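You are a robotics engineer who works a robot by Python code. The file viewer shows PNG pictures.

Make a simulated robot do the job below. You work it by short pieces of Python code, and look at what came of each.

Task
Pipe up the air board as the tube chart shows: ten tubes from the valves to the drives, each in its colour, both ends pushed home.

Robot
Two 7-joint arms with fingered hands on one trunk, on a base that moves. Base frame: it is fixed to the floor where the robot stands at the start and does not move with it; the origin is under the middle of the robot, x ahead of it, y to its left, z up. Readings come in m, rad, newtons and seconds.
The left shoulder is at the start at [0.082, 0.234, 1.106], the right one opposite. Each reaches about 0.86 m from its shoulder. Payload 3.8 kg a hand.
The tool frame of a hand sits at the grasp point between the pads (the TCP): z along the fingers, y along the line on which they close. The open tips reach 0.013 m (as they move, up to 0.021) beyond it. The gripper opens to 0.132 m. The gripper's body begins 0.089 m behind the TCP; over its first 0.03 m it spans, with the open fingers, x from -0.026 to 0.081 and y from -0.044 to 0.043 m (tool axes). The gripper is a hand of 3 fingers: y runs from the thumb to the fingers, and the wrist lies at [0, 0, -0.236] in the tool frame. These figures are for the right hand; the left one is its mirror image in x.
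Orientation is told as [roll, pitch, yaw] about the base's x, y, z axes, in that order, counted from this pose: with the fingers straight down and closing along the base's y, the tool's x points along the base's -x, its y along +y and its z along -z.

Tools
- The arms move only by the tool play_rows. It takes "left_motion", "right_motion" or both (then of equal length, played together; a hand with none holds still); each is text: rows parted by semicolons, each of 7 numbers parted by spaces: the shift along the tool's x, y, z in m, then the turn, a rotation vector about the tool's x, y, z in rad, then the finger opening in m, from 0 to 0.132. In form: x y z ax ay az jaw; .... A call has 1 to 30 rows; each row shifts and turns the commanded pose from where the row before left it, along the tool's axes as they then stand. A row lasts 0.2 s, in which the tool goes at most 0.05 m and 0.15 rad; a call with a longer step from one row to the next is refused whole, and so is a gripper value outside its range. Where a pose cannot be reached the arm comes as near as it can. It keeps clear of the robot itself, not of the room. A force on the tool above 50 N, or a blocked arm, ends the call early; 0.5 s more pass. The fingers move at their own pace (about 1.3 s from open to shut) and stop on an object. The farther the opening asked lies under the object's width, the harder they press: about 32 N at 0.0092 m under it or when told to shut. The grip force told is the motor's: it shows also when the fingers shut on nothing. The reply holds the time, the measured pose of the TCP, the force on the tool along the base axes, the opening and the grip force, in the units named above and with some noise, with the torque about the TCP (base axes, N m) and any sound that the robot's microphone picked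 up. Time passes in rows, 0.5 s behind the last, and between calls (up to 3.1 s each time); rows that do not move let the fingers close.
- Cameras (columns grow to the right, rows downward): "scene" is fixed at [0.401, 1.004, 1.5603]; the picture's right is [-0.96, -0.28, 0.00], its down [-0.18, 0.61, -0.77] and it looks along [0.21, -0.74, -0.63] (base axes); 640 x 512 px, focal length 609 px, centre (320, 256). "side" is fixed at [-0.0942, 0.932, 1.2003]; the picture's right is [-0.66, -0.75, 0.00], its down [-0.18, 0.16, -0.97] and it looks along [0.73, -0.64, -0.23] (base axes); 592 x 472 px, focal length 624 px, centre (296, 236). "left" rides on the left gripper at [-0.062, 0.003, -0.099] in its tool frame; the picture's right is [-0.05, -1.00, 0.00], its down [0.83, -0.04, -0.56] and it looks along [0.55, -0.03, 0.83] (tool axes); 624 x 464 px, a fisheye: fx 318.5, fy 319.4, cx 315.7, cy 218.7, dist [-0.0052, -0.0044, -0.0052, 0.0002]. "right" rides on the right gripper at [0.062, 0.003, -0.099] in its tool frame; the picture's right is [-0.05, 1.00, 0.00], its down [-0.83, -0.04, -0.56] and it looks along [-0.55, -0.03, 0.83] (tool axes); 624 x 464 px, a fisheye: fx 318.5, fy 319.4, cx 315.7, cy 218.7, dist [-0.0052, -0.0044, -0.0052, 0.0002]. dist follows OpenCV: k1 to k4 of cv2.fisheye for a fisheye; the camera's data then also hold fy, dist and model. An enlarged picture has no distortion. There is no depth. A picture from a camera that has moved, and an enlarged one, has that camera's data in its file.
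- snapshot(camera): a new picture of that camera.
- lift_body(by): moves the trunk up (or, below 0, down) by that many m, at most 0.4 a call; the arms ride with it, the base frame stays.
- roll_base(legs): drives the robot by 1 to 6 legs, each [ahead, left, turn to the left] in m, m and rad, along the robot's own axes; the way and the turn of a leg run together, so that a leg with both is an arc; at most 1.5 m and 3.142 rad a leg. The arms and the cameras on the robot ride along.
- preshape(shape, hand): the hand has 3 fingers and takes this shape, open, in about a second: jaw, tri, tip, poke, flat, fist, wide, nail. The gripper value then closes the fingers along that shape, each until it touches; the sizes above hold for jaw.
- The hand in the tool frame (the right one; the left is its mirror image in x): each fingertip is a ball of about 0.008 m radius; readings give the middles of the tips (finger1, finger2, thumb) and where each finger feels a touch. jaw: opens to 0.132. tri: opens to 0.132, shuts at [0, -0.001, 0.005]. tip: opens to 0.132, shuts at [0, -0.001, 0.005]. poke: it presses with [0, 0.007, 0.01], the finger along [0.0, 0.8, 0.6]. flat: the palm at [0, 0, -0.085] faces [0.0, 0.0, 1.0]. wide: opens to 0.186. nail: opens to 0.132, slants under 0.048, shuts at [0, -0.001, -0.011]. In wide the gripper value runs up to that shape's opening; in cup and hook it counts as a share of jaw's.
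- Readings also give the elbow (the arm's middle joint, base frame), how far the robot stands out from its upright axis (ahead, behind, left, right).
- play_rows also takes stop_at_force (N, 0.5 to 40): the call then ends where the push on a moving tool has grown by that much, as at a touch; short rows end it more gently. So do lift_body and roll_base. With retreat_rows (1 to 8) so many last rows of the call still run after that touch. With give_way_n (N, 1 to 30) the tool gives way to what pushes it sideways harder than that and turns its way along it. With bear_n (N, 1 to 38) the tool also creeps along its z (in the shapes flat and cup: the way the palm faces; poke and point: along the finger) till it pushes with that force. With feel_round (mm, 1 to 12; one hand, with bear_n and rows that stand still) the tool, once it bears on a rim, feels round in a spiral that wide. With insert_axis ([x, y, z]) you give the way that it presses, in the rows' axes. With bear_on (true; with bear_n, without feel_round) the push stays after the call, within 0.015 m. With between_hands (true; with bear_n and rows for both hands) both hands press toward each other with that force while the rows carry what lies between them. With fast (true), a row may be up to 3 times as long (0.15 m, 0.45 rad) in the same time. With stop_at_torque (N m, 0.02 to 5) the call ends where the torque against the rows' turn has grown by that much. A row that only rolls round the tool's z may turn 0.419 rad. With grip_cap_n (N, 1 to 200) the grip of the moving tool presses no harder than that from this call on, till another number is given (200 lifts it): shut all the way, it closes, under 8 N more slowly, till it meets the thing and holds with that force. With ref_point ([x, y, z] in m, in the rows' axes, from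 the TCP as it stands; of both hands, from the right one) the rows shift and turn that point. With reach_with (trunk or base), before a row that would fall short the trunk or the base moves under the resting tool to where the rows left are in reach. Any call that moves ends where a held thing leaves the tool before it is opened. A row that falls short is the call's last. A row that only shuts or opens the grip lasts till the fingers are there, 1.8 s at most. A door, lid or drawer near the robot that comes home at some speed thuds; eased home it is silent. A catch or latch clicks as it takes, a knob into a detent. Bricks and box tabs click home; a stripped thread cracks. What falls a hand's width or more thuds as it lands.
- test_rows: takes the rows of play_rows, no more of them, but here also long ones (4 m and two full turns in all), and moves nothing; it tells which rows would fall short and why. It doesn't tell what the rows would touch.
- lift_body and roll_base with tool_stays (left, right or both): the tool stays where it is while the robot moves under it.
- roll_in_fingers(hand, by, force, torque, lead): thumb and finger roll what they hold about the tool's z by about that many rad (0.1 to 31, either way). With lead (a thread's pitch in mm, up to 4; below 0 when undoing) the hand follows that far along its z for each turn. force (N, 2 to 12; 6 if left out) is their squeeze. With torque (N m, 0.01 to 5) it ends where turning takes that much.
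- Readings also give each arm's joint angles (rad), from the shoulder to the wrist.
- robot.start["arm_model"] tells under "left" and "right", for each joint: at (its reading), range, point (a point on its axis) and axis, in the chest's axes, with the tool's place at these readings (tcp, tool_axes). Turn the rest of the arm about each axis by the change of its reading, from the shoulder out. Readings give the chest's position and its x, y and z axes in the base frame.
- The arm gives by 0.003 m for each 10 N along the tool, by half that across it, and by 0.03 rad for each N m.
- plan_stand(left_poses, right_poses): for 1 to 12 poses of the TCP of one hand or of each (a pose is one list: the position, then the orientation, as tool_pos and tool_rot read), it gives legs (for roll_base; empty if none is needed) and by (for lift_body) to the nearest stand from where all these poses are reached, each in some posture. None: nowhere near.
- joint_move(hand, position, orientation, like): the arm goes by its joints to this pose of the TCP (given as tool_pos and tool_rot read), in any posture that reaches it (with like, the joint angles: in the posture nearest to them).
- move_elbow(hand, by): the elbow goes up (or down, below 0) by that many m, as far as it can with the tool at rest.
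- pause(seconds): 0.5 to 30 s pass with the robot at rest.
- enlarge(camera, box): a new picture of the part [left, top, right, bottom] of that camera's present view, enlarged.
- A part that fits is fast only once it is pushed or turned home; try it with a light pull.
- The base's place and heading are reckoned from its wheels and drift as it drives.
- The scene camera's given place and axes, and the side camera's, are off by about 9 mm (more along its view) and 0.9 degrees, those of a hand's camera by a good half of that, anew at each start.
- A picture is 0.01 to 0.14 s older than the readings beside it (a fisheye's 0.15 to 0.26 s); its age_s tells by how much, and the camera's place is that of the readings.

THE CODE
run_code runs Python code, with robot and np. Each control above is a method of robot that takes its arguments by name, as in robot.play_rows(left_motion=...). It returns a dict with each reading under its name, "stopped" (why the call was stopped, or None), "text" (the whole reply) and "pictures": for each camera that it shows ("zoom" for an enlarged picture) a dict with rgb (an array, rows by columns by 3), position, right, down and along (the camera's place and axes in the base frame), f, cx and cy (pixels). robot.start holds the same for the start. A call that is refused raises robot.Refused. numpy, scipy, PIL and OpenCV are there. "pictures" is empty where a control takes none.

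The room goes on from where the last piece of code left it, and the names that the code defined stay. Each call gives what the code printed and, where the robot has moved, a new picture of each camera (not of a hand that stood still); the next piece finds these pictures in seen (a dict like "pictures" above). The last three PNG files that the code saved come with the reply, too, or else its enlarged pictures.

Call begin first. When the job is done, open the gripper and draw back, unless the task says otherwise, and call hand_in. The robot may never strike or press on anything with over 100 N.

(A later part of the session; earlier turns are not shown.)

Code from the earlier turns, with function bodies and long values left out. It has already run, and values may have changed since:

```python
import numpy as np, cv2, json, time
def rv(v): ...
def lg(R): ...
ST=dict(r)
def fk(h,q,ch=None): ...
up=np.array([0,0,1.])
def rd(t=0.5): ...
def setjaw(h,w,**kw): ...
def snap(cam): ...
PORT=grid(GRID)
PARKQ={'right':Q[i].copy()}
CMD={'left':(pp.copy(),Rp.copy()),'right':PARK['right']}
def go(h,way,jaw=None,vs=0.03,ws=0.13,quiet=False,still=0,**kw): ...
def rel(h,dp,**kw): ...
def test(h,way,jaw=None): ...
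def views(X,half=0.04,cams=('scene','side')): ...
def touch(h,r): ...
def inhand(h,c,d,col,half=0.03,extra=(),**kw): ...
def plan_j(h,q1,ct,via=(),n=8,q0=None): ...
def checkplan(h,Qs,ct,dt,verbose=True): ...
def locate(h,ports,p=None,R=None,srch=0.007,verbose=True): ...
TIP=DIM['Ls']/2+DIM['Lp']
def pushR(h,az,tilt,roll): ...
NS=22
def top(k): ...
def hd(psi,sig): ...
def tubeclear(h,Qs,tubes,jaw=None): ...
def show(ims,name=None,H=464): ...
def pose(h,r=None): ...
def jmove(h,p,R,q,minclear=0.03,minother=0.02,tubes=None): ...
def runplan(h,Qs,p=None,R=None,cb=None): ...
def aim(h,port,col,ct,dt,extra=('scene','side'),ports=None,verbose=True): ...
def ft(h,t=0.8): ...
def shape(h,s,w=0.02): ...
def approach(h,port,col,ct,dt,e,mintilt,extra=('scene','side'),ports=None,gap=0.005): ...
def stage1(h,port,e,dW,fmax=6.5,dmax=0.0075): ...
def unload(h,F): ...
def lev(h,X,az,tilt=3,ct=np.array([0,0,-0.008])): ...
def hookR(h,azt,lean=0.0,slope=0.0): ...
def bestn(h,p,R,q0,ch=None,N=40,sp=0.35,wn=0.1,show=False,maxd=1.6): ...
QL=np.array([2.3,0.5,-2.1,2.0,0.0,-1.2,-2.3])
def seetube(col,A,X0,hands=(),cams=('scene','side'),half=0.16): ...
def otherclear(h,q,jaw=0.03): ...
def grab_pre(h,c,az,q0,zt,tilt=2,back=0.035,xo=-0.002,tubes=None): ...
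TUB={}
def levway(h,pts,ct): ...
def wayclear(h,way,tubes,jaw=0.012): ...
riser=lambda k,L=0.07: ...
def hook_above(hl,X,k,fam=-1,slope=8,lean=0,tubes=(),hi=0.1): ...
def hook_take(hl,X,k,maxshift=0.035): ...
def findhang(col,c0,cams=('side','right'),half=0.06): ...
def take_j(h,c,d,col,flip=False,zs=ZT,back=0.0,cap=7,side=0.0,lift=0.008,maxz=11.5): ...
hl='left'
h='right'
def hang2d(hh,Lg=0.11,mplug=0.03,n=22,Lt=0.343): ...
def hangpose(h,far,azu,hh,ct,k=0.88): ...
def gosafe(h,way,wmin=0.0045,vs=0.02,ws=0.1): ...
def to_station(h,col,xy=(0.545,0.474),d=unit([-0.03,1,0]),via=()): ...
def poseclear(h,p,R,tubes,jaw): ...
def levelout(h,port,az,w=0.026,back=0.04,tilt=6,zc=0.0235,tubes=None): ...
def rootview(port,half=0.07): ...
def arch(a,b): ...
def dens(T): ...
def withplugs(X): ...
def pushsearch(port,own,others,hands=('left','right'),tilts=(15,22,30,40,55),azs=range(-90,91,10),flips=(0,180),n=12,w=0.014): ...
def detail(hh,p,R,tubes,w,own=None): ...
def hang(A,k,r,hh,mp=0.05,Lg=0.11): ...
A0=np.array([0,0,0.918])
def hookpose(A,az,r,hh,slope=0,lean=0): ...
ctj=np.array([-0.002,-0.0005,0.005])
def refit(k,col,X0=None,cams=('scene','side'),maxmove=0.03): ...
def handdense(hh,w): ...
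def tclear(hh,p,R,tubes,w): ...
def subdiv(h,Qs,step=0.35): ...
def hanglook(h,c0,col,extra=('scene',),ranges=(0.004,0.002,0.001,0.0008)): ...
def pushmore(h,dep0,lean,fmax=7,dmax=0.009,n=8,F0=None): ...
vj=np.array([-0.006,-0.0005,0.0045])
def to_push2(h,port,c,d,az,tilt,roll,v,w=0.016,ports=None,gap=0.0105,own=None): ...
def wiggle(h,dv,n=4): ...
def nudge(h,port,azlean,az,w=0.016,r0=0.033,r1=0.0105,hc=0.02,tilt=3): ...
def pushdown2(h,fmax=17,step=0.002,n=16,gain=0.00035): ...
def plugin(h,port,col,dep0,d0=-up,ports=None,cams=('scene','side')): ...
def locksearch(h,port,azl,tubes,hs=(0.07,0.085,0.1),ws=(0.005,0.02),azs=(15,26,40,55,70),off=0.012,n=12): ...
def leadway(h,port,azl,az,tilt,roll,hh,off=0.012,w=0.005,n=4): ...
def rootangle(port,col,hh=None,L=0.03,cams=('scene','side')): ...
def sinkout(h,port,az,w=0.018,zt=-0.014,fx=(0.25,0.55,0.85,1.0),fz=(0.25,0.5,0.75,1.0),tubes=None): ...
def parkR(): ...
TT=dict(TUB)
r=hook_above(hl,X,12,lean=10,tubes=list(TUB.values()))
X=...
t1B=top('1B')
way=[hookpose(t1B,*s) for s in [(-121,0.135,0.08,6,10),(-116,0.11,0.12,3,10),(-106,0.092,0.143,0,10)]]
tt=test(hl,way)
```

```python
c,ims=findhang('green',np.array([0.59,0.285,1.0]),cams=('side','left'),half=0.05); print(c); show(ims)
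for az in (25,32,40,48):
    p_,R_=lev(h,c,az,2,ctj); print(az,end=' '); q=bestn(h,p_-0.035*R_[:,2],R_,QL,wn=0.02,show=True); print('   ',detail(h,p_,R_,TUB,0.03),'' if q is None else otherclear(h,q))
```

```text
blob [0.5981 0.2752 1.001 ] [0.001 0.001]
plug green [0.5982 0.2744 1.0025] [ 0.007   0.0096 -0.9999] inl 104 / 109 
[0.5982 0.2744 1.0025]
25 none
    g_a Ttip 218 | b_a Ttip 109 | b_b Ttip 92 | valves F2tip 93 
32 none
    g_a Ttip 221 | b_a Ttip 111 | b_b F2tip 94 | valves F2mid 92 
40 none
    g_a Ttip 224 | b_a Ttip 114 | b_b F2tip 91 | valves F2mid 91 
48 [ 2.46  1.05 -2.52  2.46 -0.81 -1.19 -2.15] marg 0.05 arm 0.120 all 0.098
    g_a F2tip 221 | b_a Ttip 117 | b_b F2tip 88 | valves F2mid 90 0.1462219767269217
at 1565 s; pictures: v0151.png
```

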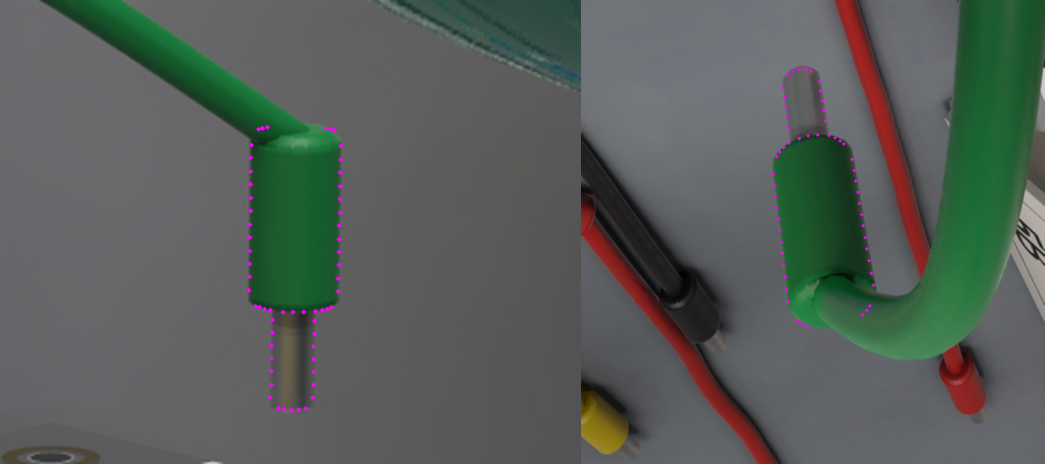

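```python
way=[hookpose(t1B,-98,0.078,0.142,0,10)]; wayclear(hl,way,list(TUB.values()),jaw=0.002)
go(hl,way,vs=0.005,ws=0.04,quiet=True); rd(2.5)
c,ims=findhang('green',np.array([0.625,0.28,1.0]),cams=('side','left'),half=0.05); print(c); show(ims)
X0=np.array([t1B*[1,1,0]+hd(-98,0)*y[0]+[0,0,y[2]] for y in hang(A0,11,0.078,0.142)]); X0+=np.linspace(0,1,NS+1)[:,None]**2*(c+[0,0,0.012]-X0[-1]); X=X0
for az in (32,40,48):
    p_,R_=lev(h,c,az,2,ctj); print(az,end=' '); q=bestn(h,p_-0.035*R_[:,2],R_,QL,wn=0.02,show=True); print('   ',detail(h,p_,R_,TUB,0.03),'' if q is None else otherclear(h,q))
```

```text
room 0.144 tubes [0.068 0.028 0.045]
blob [0.6336 0.2912 0.9814] [0.0026 0.0026]
plug green [0.6345 0.2883 0.9815] [-0.0049  0.0162 -0.9999] inl 83 / 107 
[0.6345 0.2883 0.9815]
32 [ 2.38  0.79 -2.32  2.43 -0.35 -1.53 -2.28] marg 0.08 arm 0.099 all 0.072
    g_a Ttip 182 | b_a Ttip 71 | b_b Ttip 51 | valves F2kn 68 0.13048667040448644
40 [ 2.3   0.98 -2.28  2.4  -0.57 -1.27 -2.32] marg 0.11 arm 0.099 all 0.070
    g_a Ttip 186 | b_a Ttip 74 | b_b Ttip 54 | valves F2kn 67 0.13571339912199937
48 [ 2.34  1.05 -2.36  2.34 -0.79 -1.08 -2.17] marg 0.18 arm 0.099 all 0.069
    g_a F1tip 186 | b_a Ttip 77 | b_b F2tip 52 | valves F2kn 67 0.14079376386199288
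at 1571 s; pictures: scene, left, side, v0152.png
```

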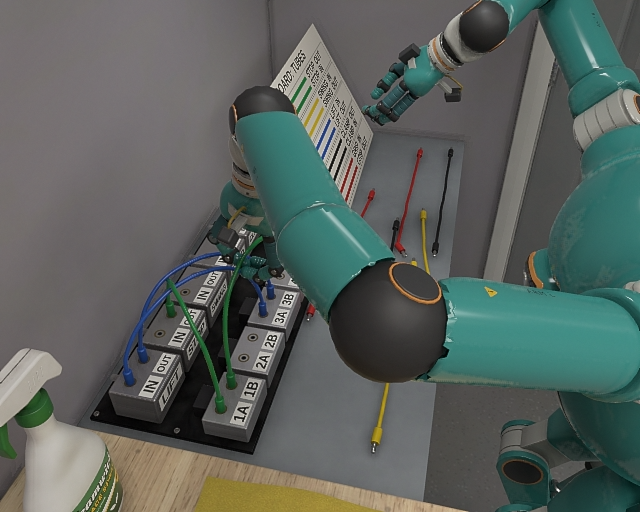

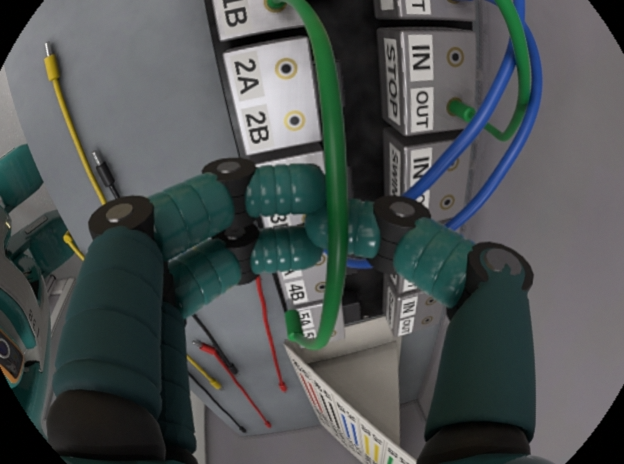

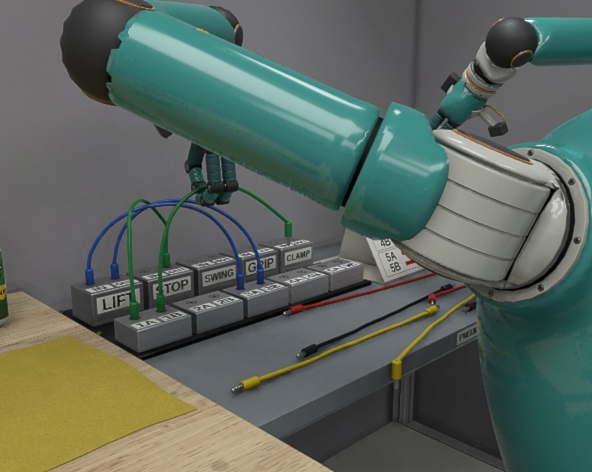

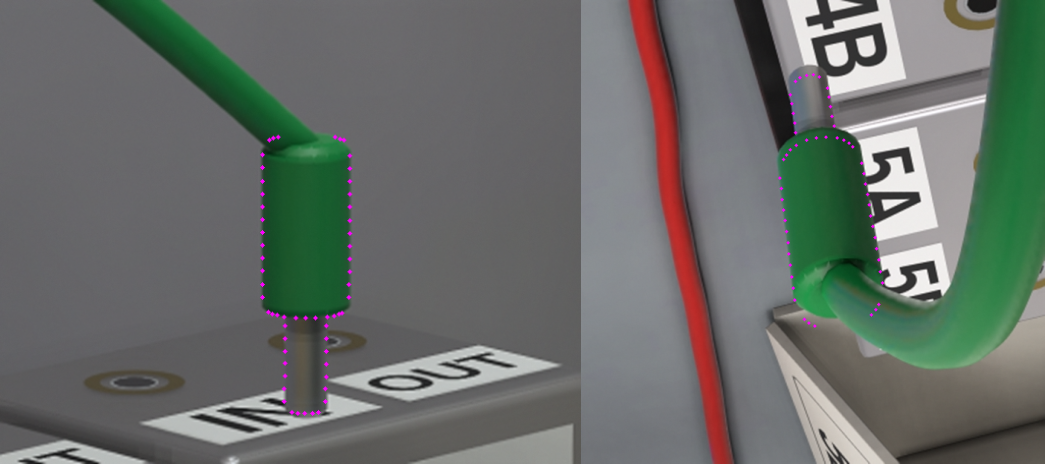

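```python
ctj,r=grab_pre(h,c,45,QL,0.005,tubes=[X]+list(TUB.values())); rd(1.0)
if r is not None:
    p,R=pose(h); c1,ims=hanglook(h,R.T@(c-p),'green',extra=('side',),ranges=(0.006,0.004,0.002,0.001)); show(ims)
```

```text
[ 2.3   0.97 -2.26  2.26 -0.65 -1.1  -2.23] marg 0.25 arm 0.098 all 0.067
NOT moved, path (np.float64(0.015), 'chart', 17, 'other arm', np.float64(0.139)) tubes 0.020221093886328506
at 1574 s; pictures: scene, side
```

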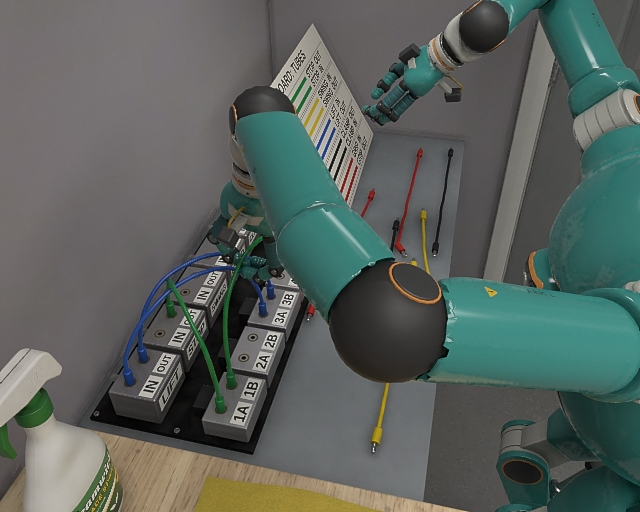

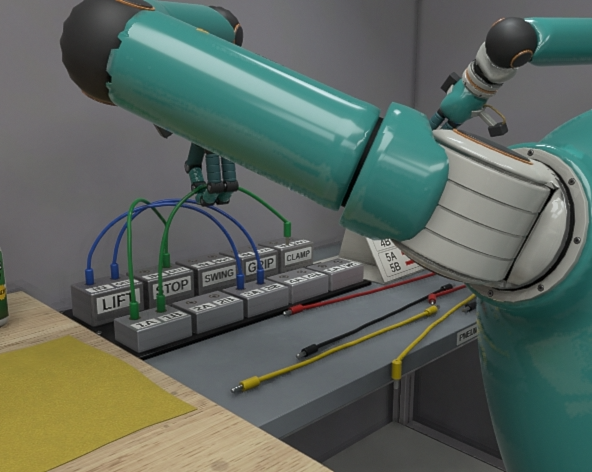

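```python
def goplan(h,p,R,q,via,tubes,n=8,minc=0.025,ct=np.zeros(3)):
    Qs=plan_j(h,q,ct,via=via,n=n); mc,mo=checkplan(h,Qs,ct,np.array([-1.,0,0]),verbose=False); tc=tubeclear(h,Qs,tubes); print('clear %.3f other %.3f tubes %.3f'%(mc,mo,tc))
    if mc<minc or mo<0.025 or tc<0.01: print('NOT moved'); return False
    return runplan(h,Qs,p,R)
p_,R_=lev(h,c,45,2,ctj); pa=p_-0.035*R_[:,2]; qa=bestn(h,pa,R_,QL,wn=0.03,show=True)
pl=np.array([c+[0,0,z] for z in (-0.026,-0.013,0,0.012)])
ok=goplan(h,pa,R_,qa,[(0.565,0.11,1.04),(0.575,0.2,1.0)],[X,pl]+list(TUB.values()))
if ok:
    rd(1.0); p,R=pose(h); c1,ims=hanglook(h,R.T@(c-p),'green',extra=('side',),ranges=(0.006,0.004,0.002,0.001)); show(ims)
```

```text
[ 2.31  1.05 -2.31  2.37 -0.7  -1.13 -2.26] marg 0.15 arm 0.099 all 0.070
clear 0.026 other 0.139 tubes 0.029
right at [0.6072 0.2599 0.985 ] cmd-meas [-0.5 -0.1 -0.1] 0.2deg F [-0.8, 0.4, -0.4] w 0.0306 g 0.0 q [ 2.26  1.06 -2.27  2.36 -0.72 -1.11 -2.28]
plug in tool [-2.2  1.4 41.1]
at 1586 s; pictures: scene, right, side, v0153.png
```

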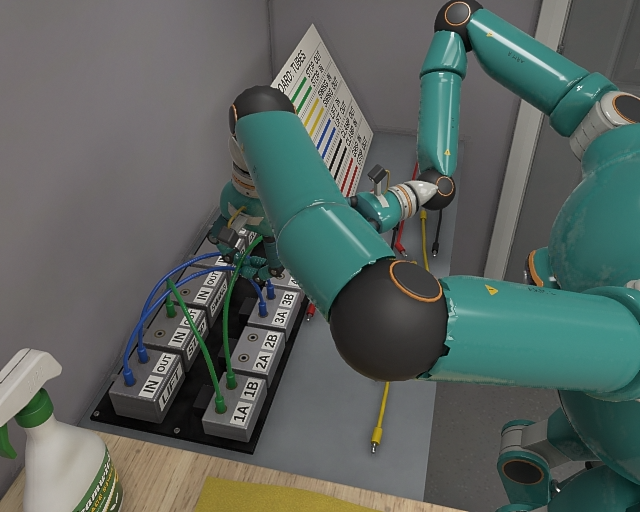

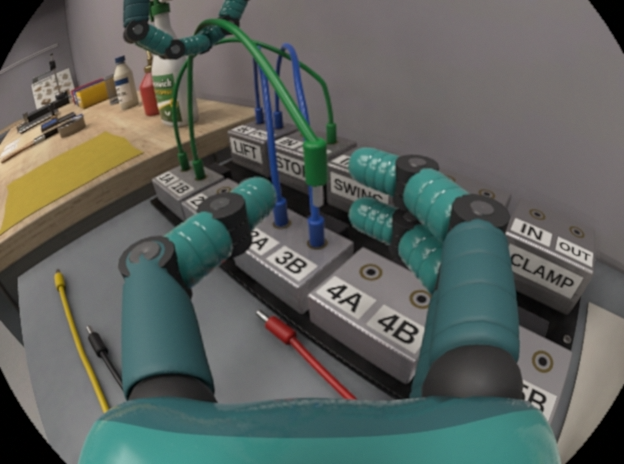

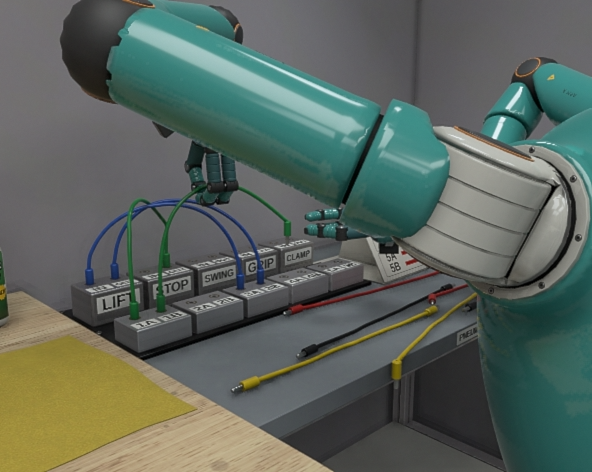

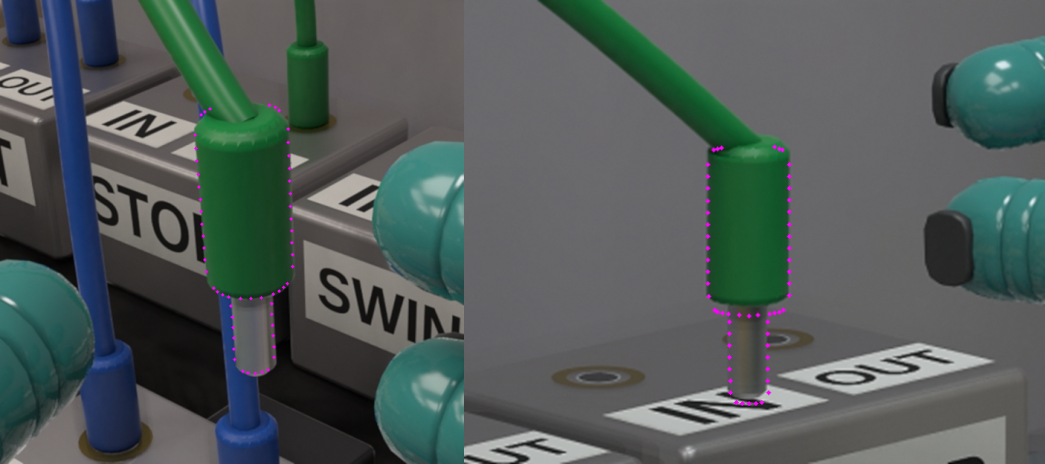

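```python
def grab2(h,cW,az,col,tilt=5,ct=None,cap=14,extra=('side',),w=0.022):
    sx=1 if h=='right' else -1; ct=np.array([-0.002*sx,-0.0005,0.0048]) if ct is None else ct
    go(h,[lev(h,cW-0.02*hd(az,0),az,tilt,ct),lev(h,cW,az,tilt,ct)],vs=0.008,quiet=True); setjaw(h,w); rd(0.7); R=CMD[h][1]
    for it in range(3):
        c1,ims=hanglook(h,ct,col,extra=extra,ranges=(0.003,0.002,0.001,0.0008)); dv=np.linalg.norm(c1-ct)
        if dv<0.0008: break
        if dv>0.005: return None,None,ims
        rel(h,R@(c1-ct),vs=0.003,quiet=True); rd(0.7)
    if dv>0.0016: return None,None,ims
    setjaw(h,0.0,grip_cap_n=5); setjaw(h,0.0,grip_cap_n=cap); r=rd(1.0); print('w',ST[h+'_grip_width'],ST[h+'_grasp_force'],touch(h,r))
    c3,d3,ims2=inhand(h,ct,R.T@-up,col,ranges=(0.002,0.001,0.0008),prior=lambda c,d:[(c[2]-ct[2])*300,(d[2]-(R.T@-up)[2])*20])
    return c3,d3,ims+ims2
cW=CMD[h][0]+CMD[h][1]@c1
ct,dt,ims=grab2(h,cW,45,'green'); show(ims)
```

```text
plug in tool [-2.4  0.7  5.5]
plug in tool [-0.9 -0.9  4.2]
plug in tool [-2.2 -1.2  3.5]
w 0.0049 9.7 [[0.0081, 0.0074, 0.0062], [-0.0109, 0.006, 0.0059], [0.001, -0.005, 0.0057]]
plug green [-0.0039  0.0006  0.0069] [-0.9934 -0.0774  0.0844] inl 32 / 42
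at 1599 s; pictures: scene, right, side, v0154.png
```

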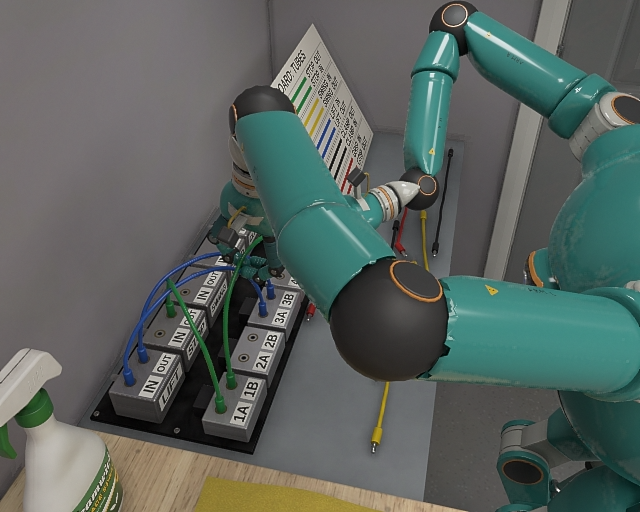

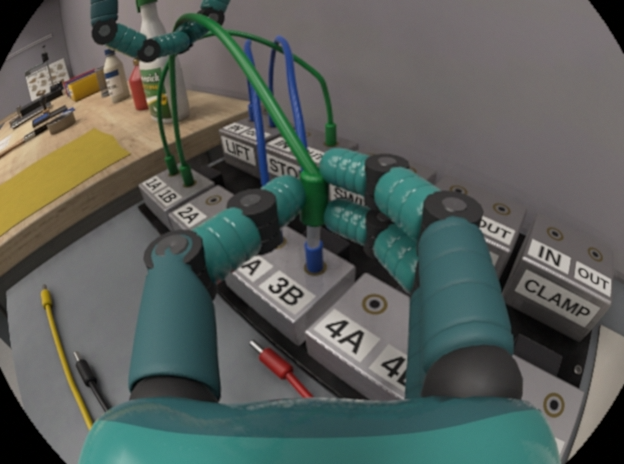

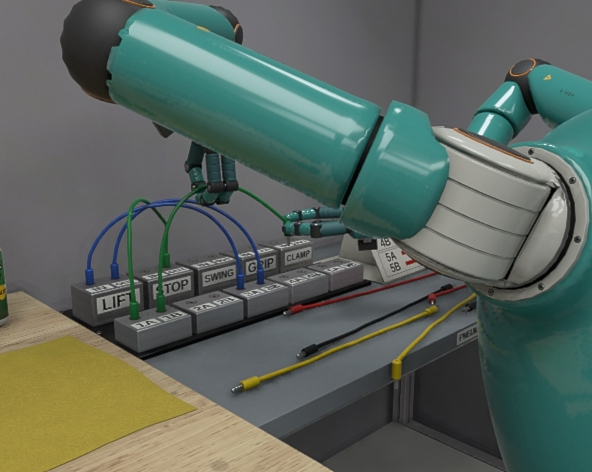

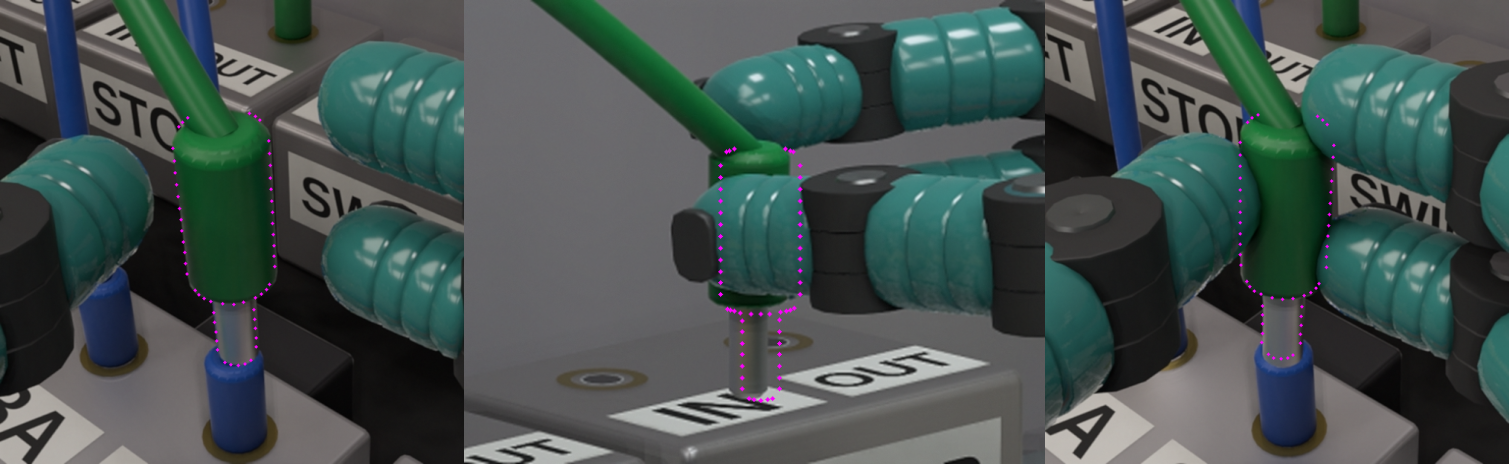

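```python
setjaw(h,0.0,grip_cap_n=14); print(ST[h+'_grasp_force'],ST[h+'_grip_width'])
p,Rl=CMD[hl]; way=[(p+[0,0,-0.014],Rl)]; wayclear(hl,way,list(TUB.values()),jaw=0.04)
go(hl,way,vs=0.005,quiet=True); setjaw(hl,0.04,grip_cap_n=200); rd(0.5); print(ST[h+'_grip_width'],ft(hl)[0])
show([P['rgb'] for P in views(np.array([0.645,0.42,1.04]),0.09,('side',))]+[snap('left')['rgb']])
```

```text
9.6 0.0053
room 0.127 tubes [0.056 0.011 0.027]
0.0053 [-0.12  0.11 -0.06]
at 1605 s; pictures: scene, left, side, v0155.png
```

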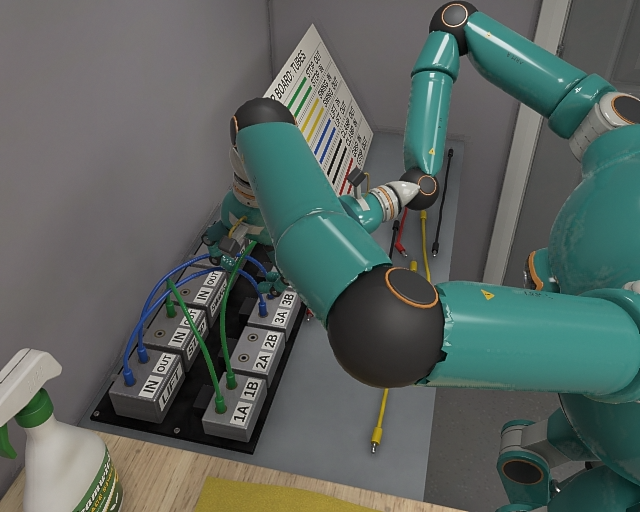

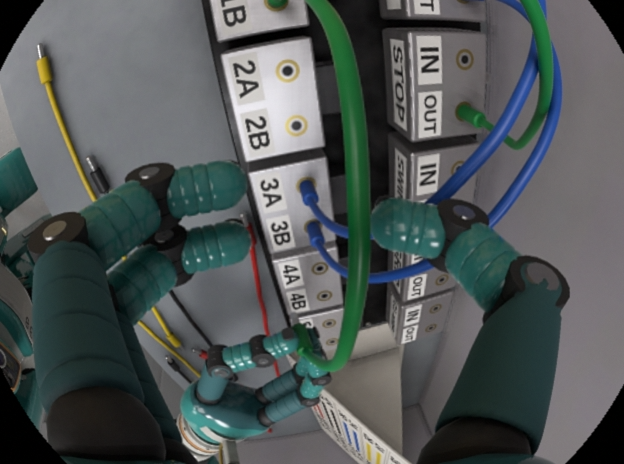

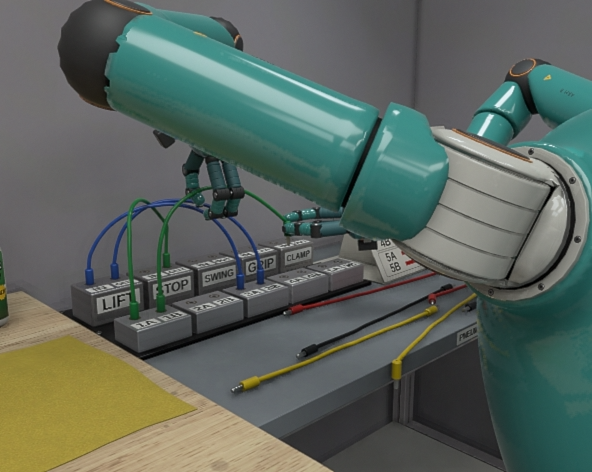

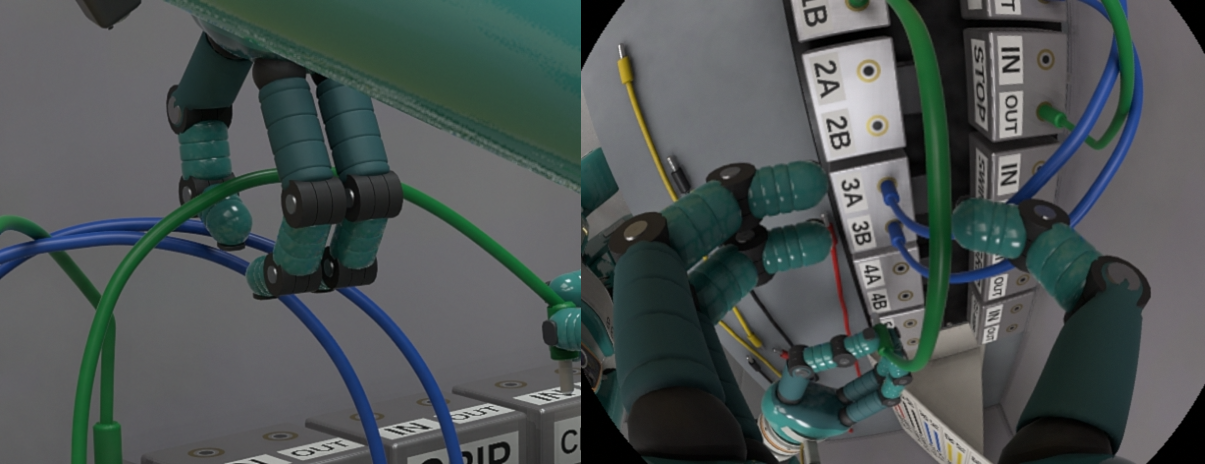

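```python
p,Rl=CMD[hl]; p1=p-Rl[:,1]*0.009-Rl[:,2]*0.004
go(hl,[(p1,Rl),(p1-Rl[:,2]*0.05,Rl)],vs=0.01,quiet=True); print(ft(hl)[0],ST[h+'_grip_width'])
go(hl,(p1-Rl[:,2]*0.09+[0,0.03,0],Rl),vs=0.025,quiet=True)
X,ims=seetube('green',t1B,X,cams=('side',))
t,R_,_,_=fk(hl,PARKQ[hl]); r=jmove(hl,t,R_,PARKQ[hl],tubes=list(TUB.values())+[X])
way=levway(h,[([0.615,0.31,0.98],40,5),([0.60,0.36,0.975],30,5),([0.60,0.405,0.97],20,5),([0.61,0.425,0.965],10,5)],ct)
TT=list(TUB.values())+[riser('1B',0.12)]; wayclear(h,way,TT,jaw=0.008); tt=test(h,way); print(tt[:300])
if 'every row' in tt and r is not None:
    ok=gosafe(h,way,wmin=0.004,vs=0.012,ws=0.07); rd()
```

```text
[ 0.09 -0.19 -0.17] 0.0053
jmove left 0.103 bottle 0.193 stopped None [2.285, 1.676, -0.869, 1.553, 1.588, -1.614, -1.199] err [0.1 1.  0. ]
room 0.069 tubes [0.186 0.075 0.049 0.186]
room 0.068 tubes [0.174 0.058 0.05  0.142]
room 0.063 tubes [0.139 0.056 0.062 0.101]
room 0.057 tubes [0.111 0.061 0.079 0.077]
every row is in reach
5.4 5.4 5.4 5.4
at 1616 s; pictures: scene, right, left, side, 2727_zoom.png
```

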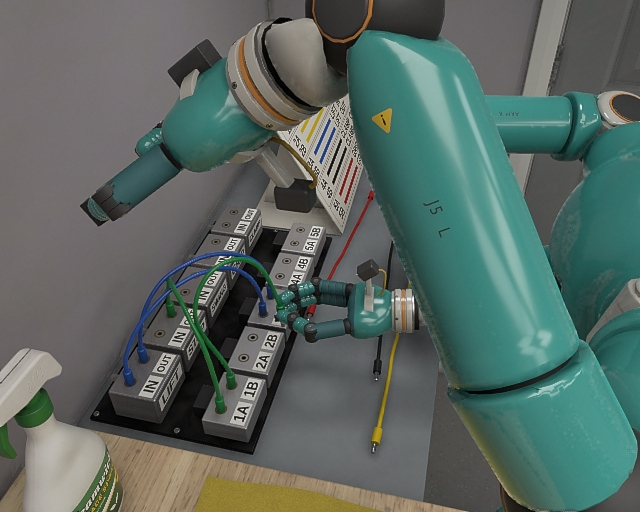

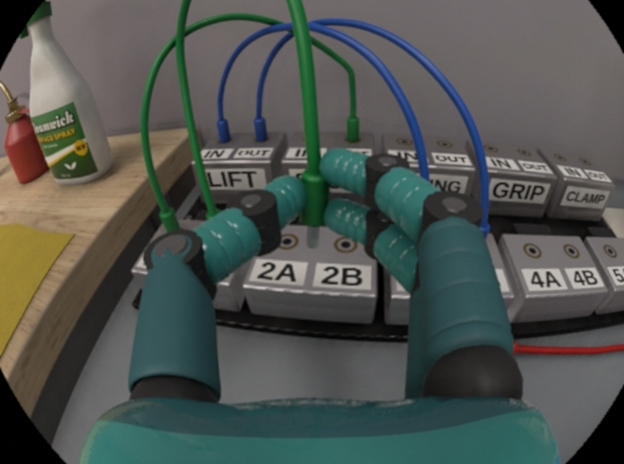

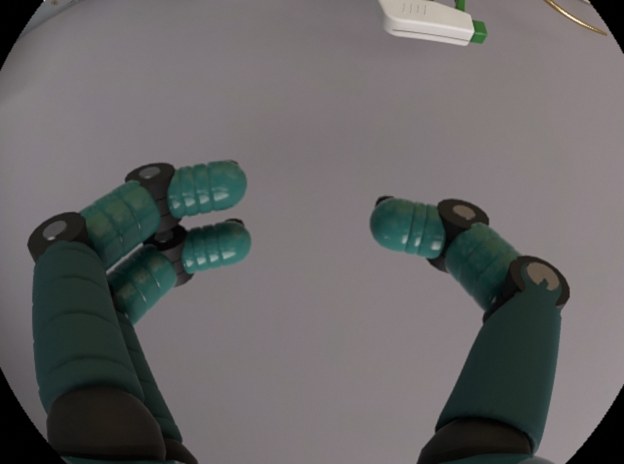

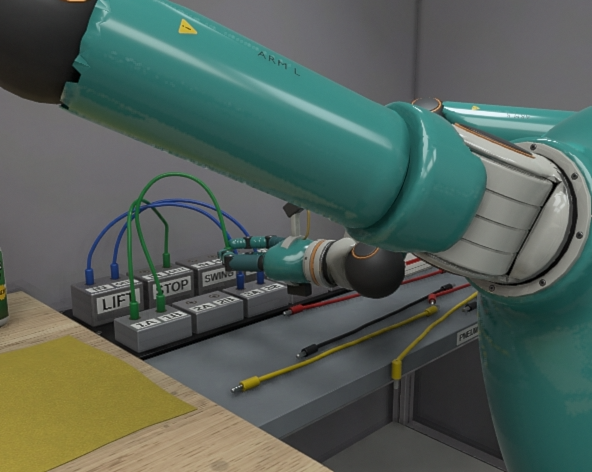

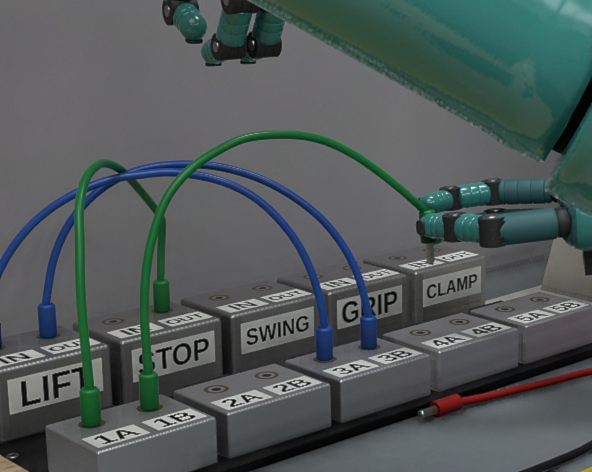

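```python
way=levway(h,[([0.655,0.432,0.958],7,5),([0.70,0.440,0.955],6,5),([0.735,0.450,0.954],5,5),([0.762,0.457,0.953],4,5),([0.789,0.4622,0.952],3,5)],ct)
wayclear(h,way,TT,jaw=0.008); tt=test(h,way); print(tt[:300]); ims=[]
if 'every row' in tt:
    for P in way[:3]:
        go(h,P,vs=0.008,ws=0.06,quiet=True); F,T=ft(h); print(F,ST[h+'_grip_width']); ims.append(views(np.array([0.72,0.47,1.0]),0.12,('side',))[0]['rgb'])
        if np.linalg.norm(F)>2 or ST[h+'_grip_width']<0.004: break
show(ims)
```

```text
room 0.048 tubes [0.082 0.029 0.059 0.043]
room 0.045 tubes [0.061 0.012 0.043 0.02 ]
room 0.026 tubes [0.032 0.008 0.037 0.013]
room 0.022 tubes [0.016 0.014 0.035 0.014]
room 0.021 tubes [-0.001  0.013  0.012  0.007]
every row is in reach
[-0.07 -0.22  0.09] 0.0054
[ 0.01 -0.15 -0.12] 0.0054
[-0.06 -0.28 -0.06] 0.0054
at 1623 s; pictures: scene, right, side, v0156.png
```

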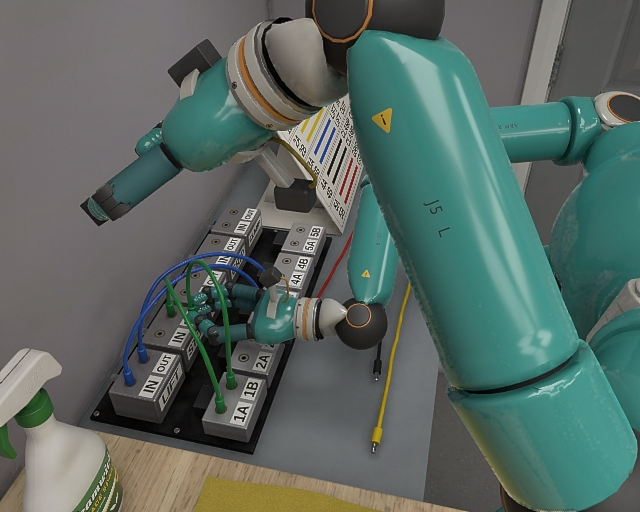

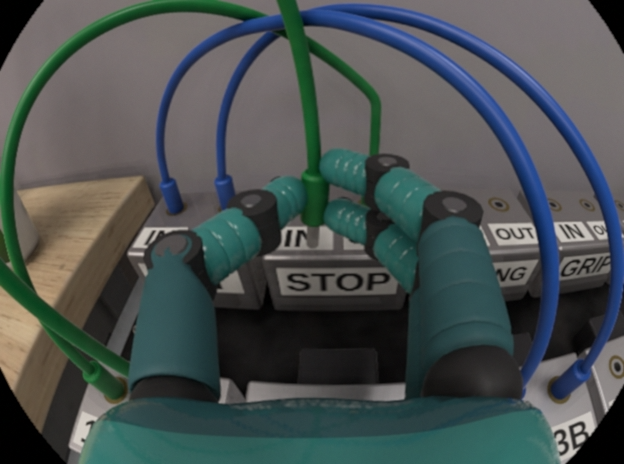

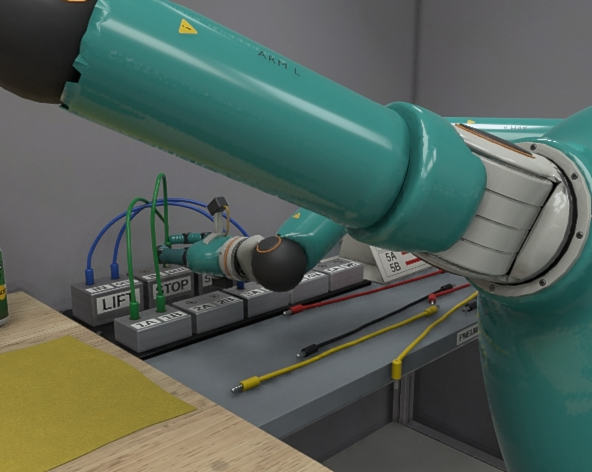

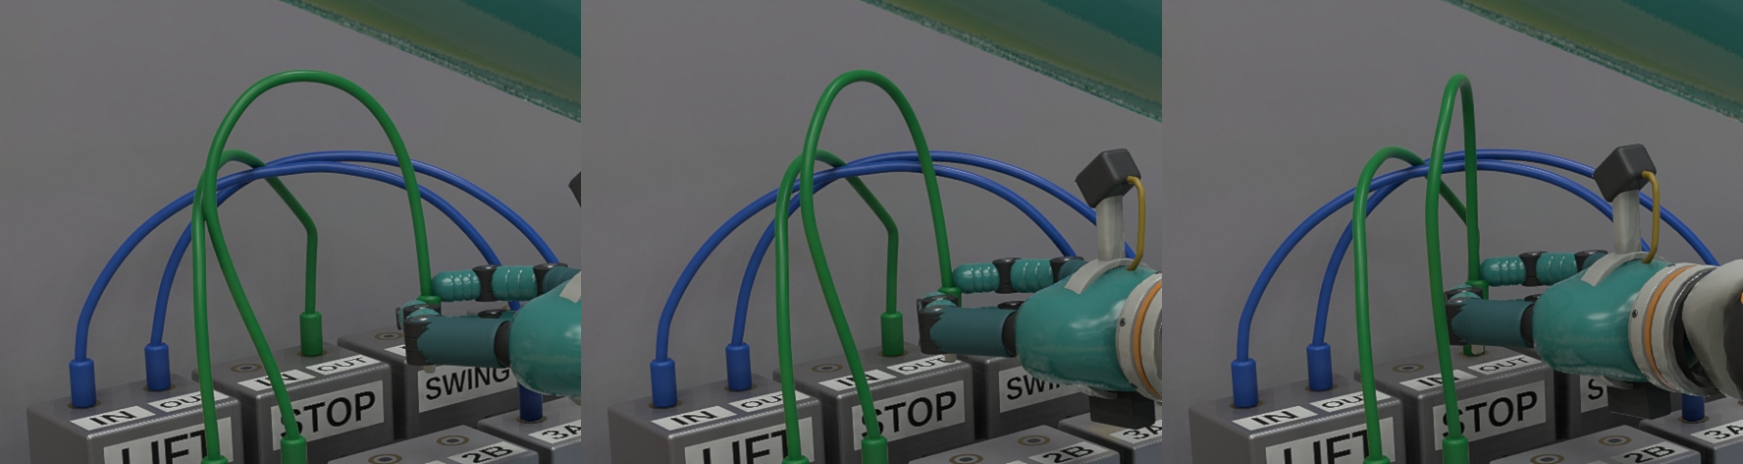

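```python
ims=[]
for P in way[3:]:
    go(h,P,vs=0.006,ws=0.06,quiet=True); F,T=ft(h); print(F,ST[h+'_grip_width']); ims.append(views(np.array([0.72,0.47,1.0]),0.12,('side',))[0]['rgb'])
    if np.linalg.norm(F)>2 or ST[h+'_grip_width']<0.004: break
PP=['STOP_IN','SWING_IN','SWING_OUT','2A','2B']
ct,dt,e,dW,im2=aim(h,'STOP_IN','green',ct,dt,ports=PP); show(ims[-1:]+im2)
```

```text
[-0.43  0.03 -0.08] 0.0054
[-0.16  0.09 -0.09] 0.0054
locate [('STOP_IN', 0.92), ('SWING_OUT', 0.93)] dp [0.3 0.1 1.2] dr [-0.02 -0.01 -0.03] res 0.02
ct [-3.6  0.8  7.1] dt [-0.995 -0.095  0.037] tip-port [-1.9  1.  16.1] d [-0.056  0.091 -0.994] inl 58
at 1628 s; pictures: scene, right, side, v0157.png
```

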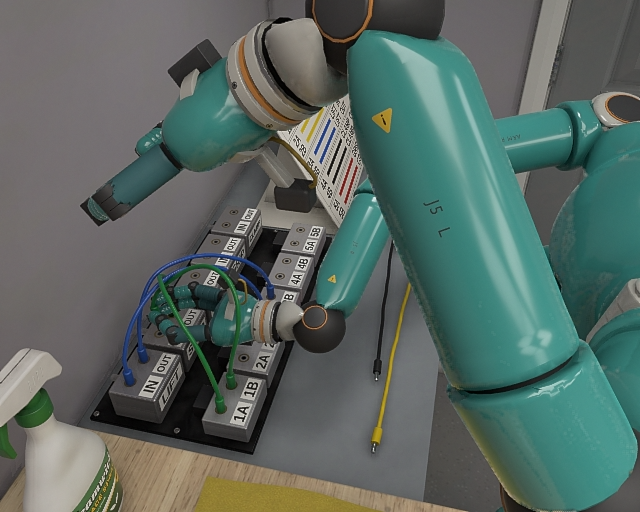

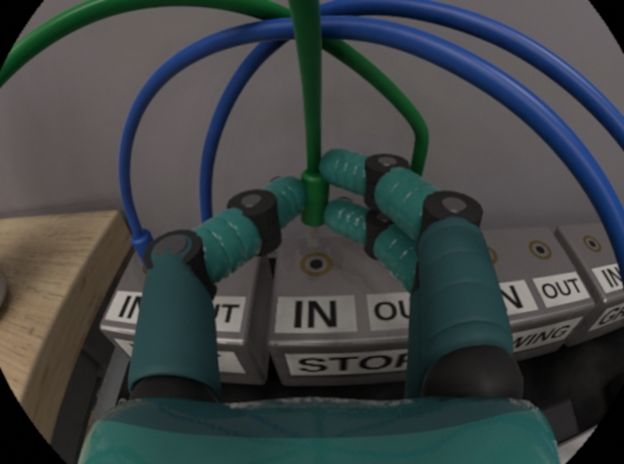

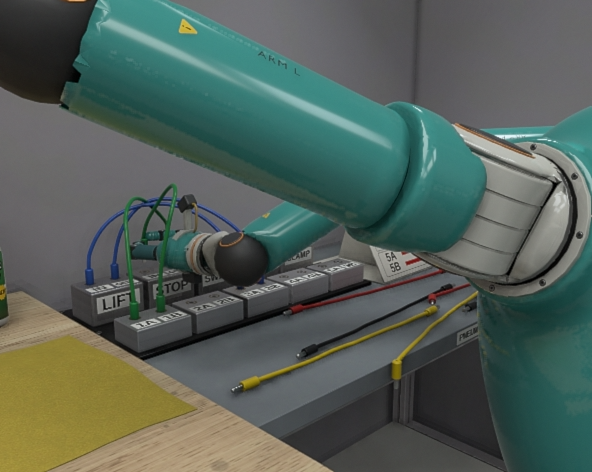

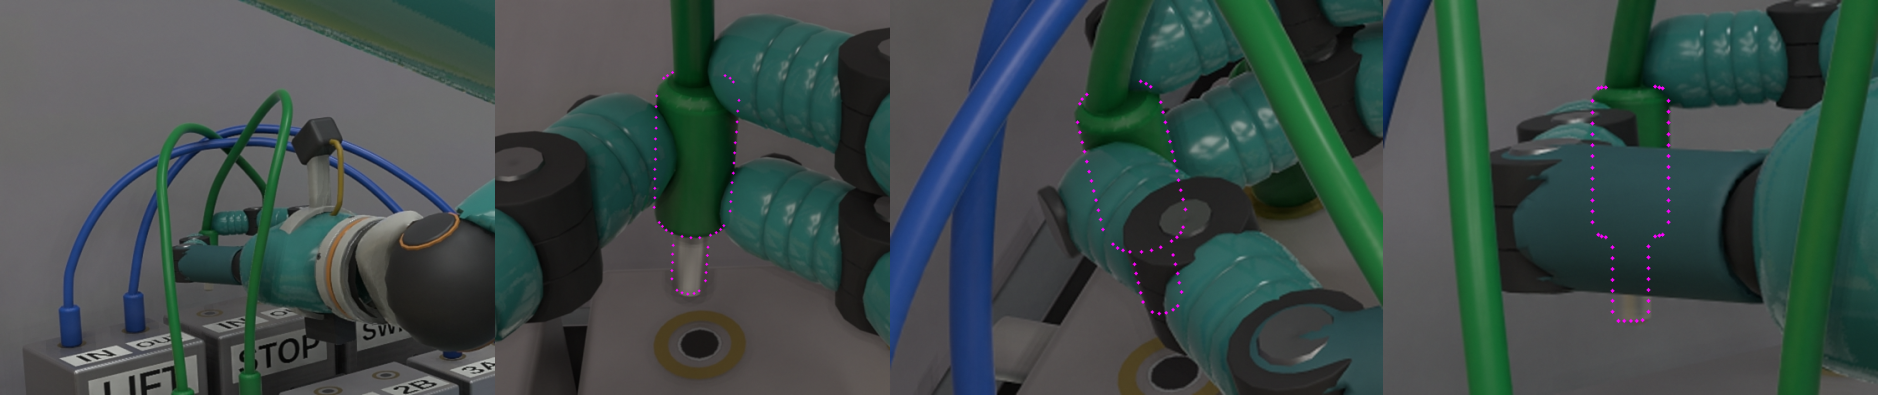

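```python
ct,dt,e,dW,ims,jump=approach(h,'STOP_IN','green',ct,dt,e,4.5,ports=PP)
if jump<0.0012 and np.linalg.norm(e[:2])<0.002:
    dep,F=stage1(h,'STOP_IN',e,dW,fmax=6.5,dmax=0.008)
    ct,dt,e,dW,im2=aim(h,'STOP_IN','green',ct,dt,ports=PP); ims=ims[:1]+im2
    r=rd(); print(touch(h,r))
show(ims)
```

```text
locate [('STOP_IN', 0.85), ('SWING_OUT', 0.92)] dp [-0.5 -1.   1.3] dr [-0.    0.   -0.09] res 0.03
ct [-4.1  0.7  7.5] dt [-0.992 -0.112  0.055] tip-port [1.  1.7 5.3] d [-0.025  0.019 -1.   ] inl 61
in-hand tip change 1.1 mm
0.2/0.2 F[-0.0, 0.1, -0.5] T0.05 w5.4
1.4/1.0 F[0.1, 0.4, 0.7] T0.05 w5.4
2.6/1.8 F[0.1, 0.2, 1.4] T0.05 w5.3
3.8/3.2 F[-0.6, 0.3, 1.0] T0.05 w5.4
5.0/3.8 F[-0.9, 0.7, 2.0] T0.07 w5.3
6.2/4.4 F[-0.6, 0.7, 3.1] T0.08 w5.3
7.4/5.2 F[-1.5, 0.3, 3.7] T0.03 w5.3
8.6/7.2 F[-1.4, 0.5, 2.4] T0.05 w5.4
9.8/7.5 F[-1.4, 0.3, 3.8] T0.02 w5.4
11.0/8.4 F[-1.5, 0.6, 4.5] T0.03 w5.4
locate [('SWING_IN', 0.76), ('SWING_OUT', 0.94)] dp [-0.1 -0.9  0.3] dr [ 0.02  0.   -0.04] res 0.05
ct [-3.8  0.5  7.9] dt [-0.991 -0.108  0.082] tip-port [ 0.8  0.  -9.1] d [ 0.004  0.016 -1.   ] inl 47
[[0.0079, 0.0063, 0.0061], [-0.0114, 0.0056, 0.0072], [-0.0012, -0.005, 0.0063]]
at 1640 s; pictures: scene, right, side, v0158.png
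```

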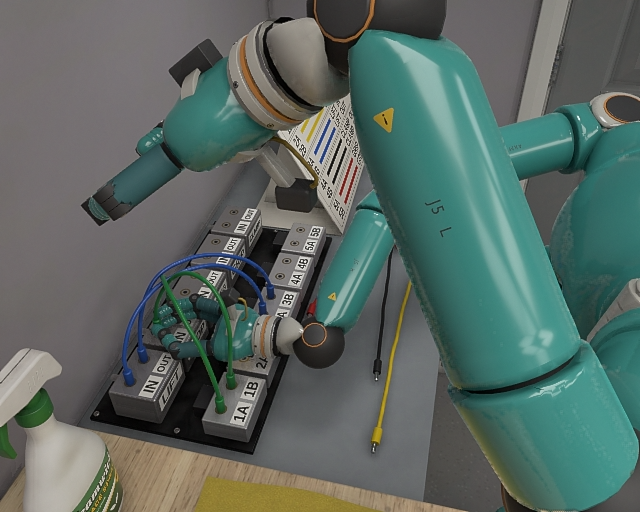

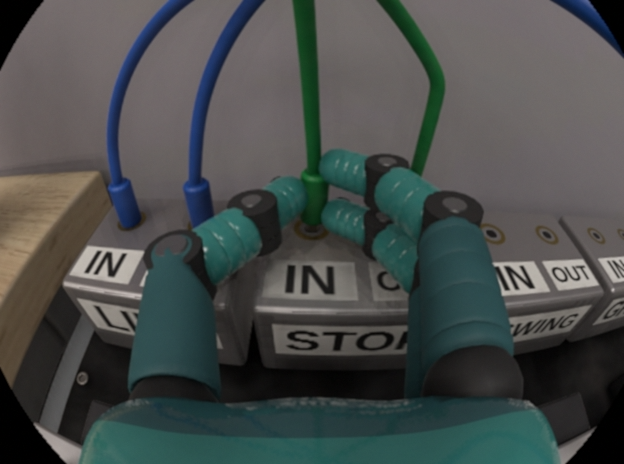

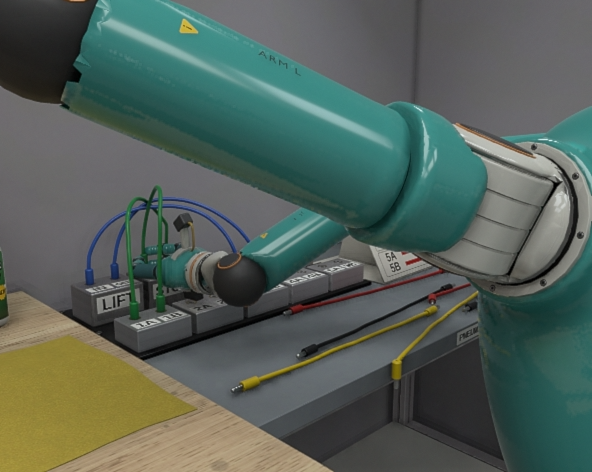

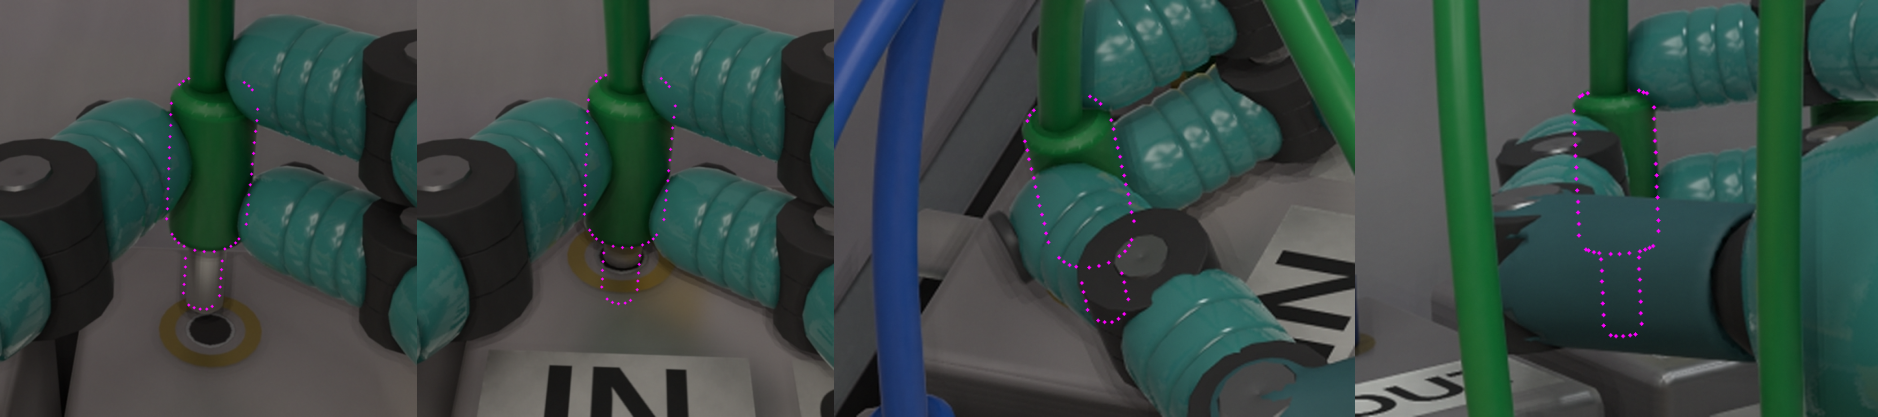

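```python
def notch(h,port,col,az,tilt,v,dep,ports,roll=30,w=0.016,cams=('scene','side'),gap=0.0105):
    setjaw(h,w,grip_cap_n=200); rd()
    pt,Rt=locate(h,ports,verbose=False); off=pt-CMD[h][0]; tg=PORT[port]+[0,0,TIP+0.01185-dep+gap]; p,R=CMD[h]; Rp=pushR(h,az,tilt,roll)
    wv=lg(Rp@R.T); way=[(tg-off-R@v,R)]+[(tg-off-(rv(wv*f)@R)@v,rv(wv*f)@R) for f in (0.25,0.5,0.75,1)]
    tt=test(h,way)
    if 'every row' not in tt: print(tt); return None,None
    go(h,way,vs=0.006,ws=0.06,quiet=True); rd(); print('F',ft(h)[0])
    c,d,ptop,pt,Rt,ims=plugin(h,port,col,dep,ports=ports,cams=cams)
    e=pt+Rt@v-ptop-[0,0,gap]; print('notch error',np.round(e*1e3,1))
    if np.linalg.norm(e)>0.006: return None,ims
    rel(h,-e*[0.85,0.85,1],vs=0.003,quiet=True); return ptop,ims
unload(h,F)
ptop,ims=notch(h,'STOP_IN','green',3,10,vj,0.009,['SWING_IN','SWING_OUT','2A','2B']); show(ims)
```

```text
F [0.07 0.15 0.24]
no rings
STOP_IN depth 10.4 lean [-4.   0.4] inl 57
notch error [2.  2.1 0.7]
at 1648 s; pictures: scene, right, side, v0159.png
```

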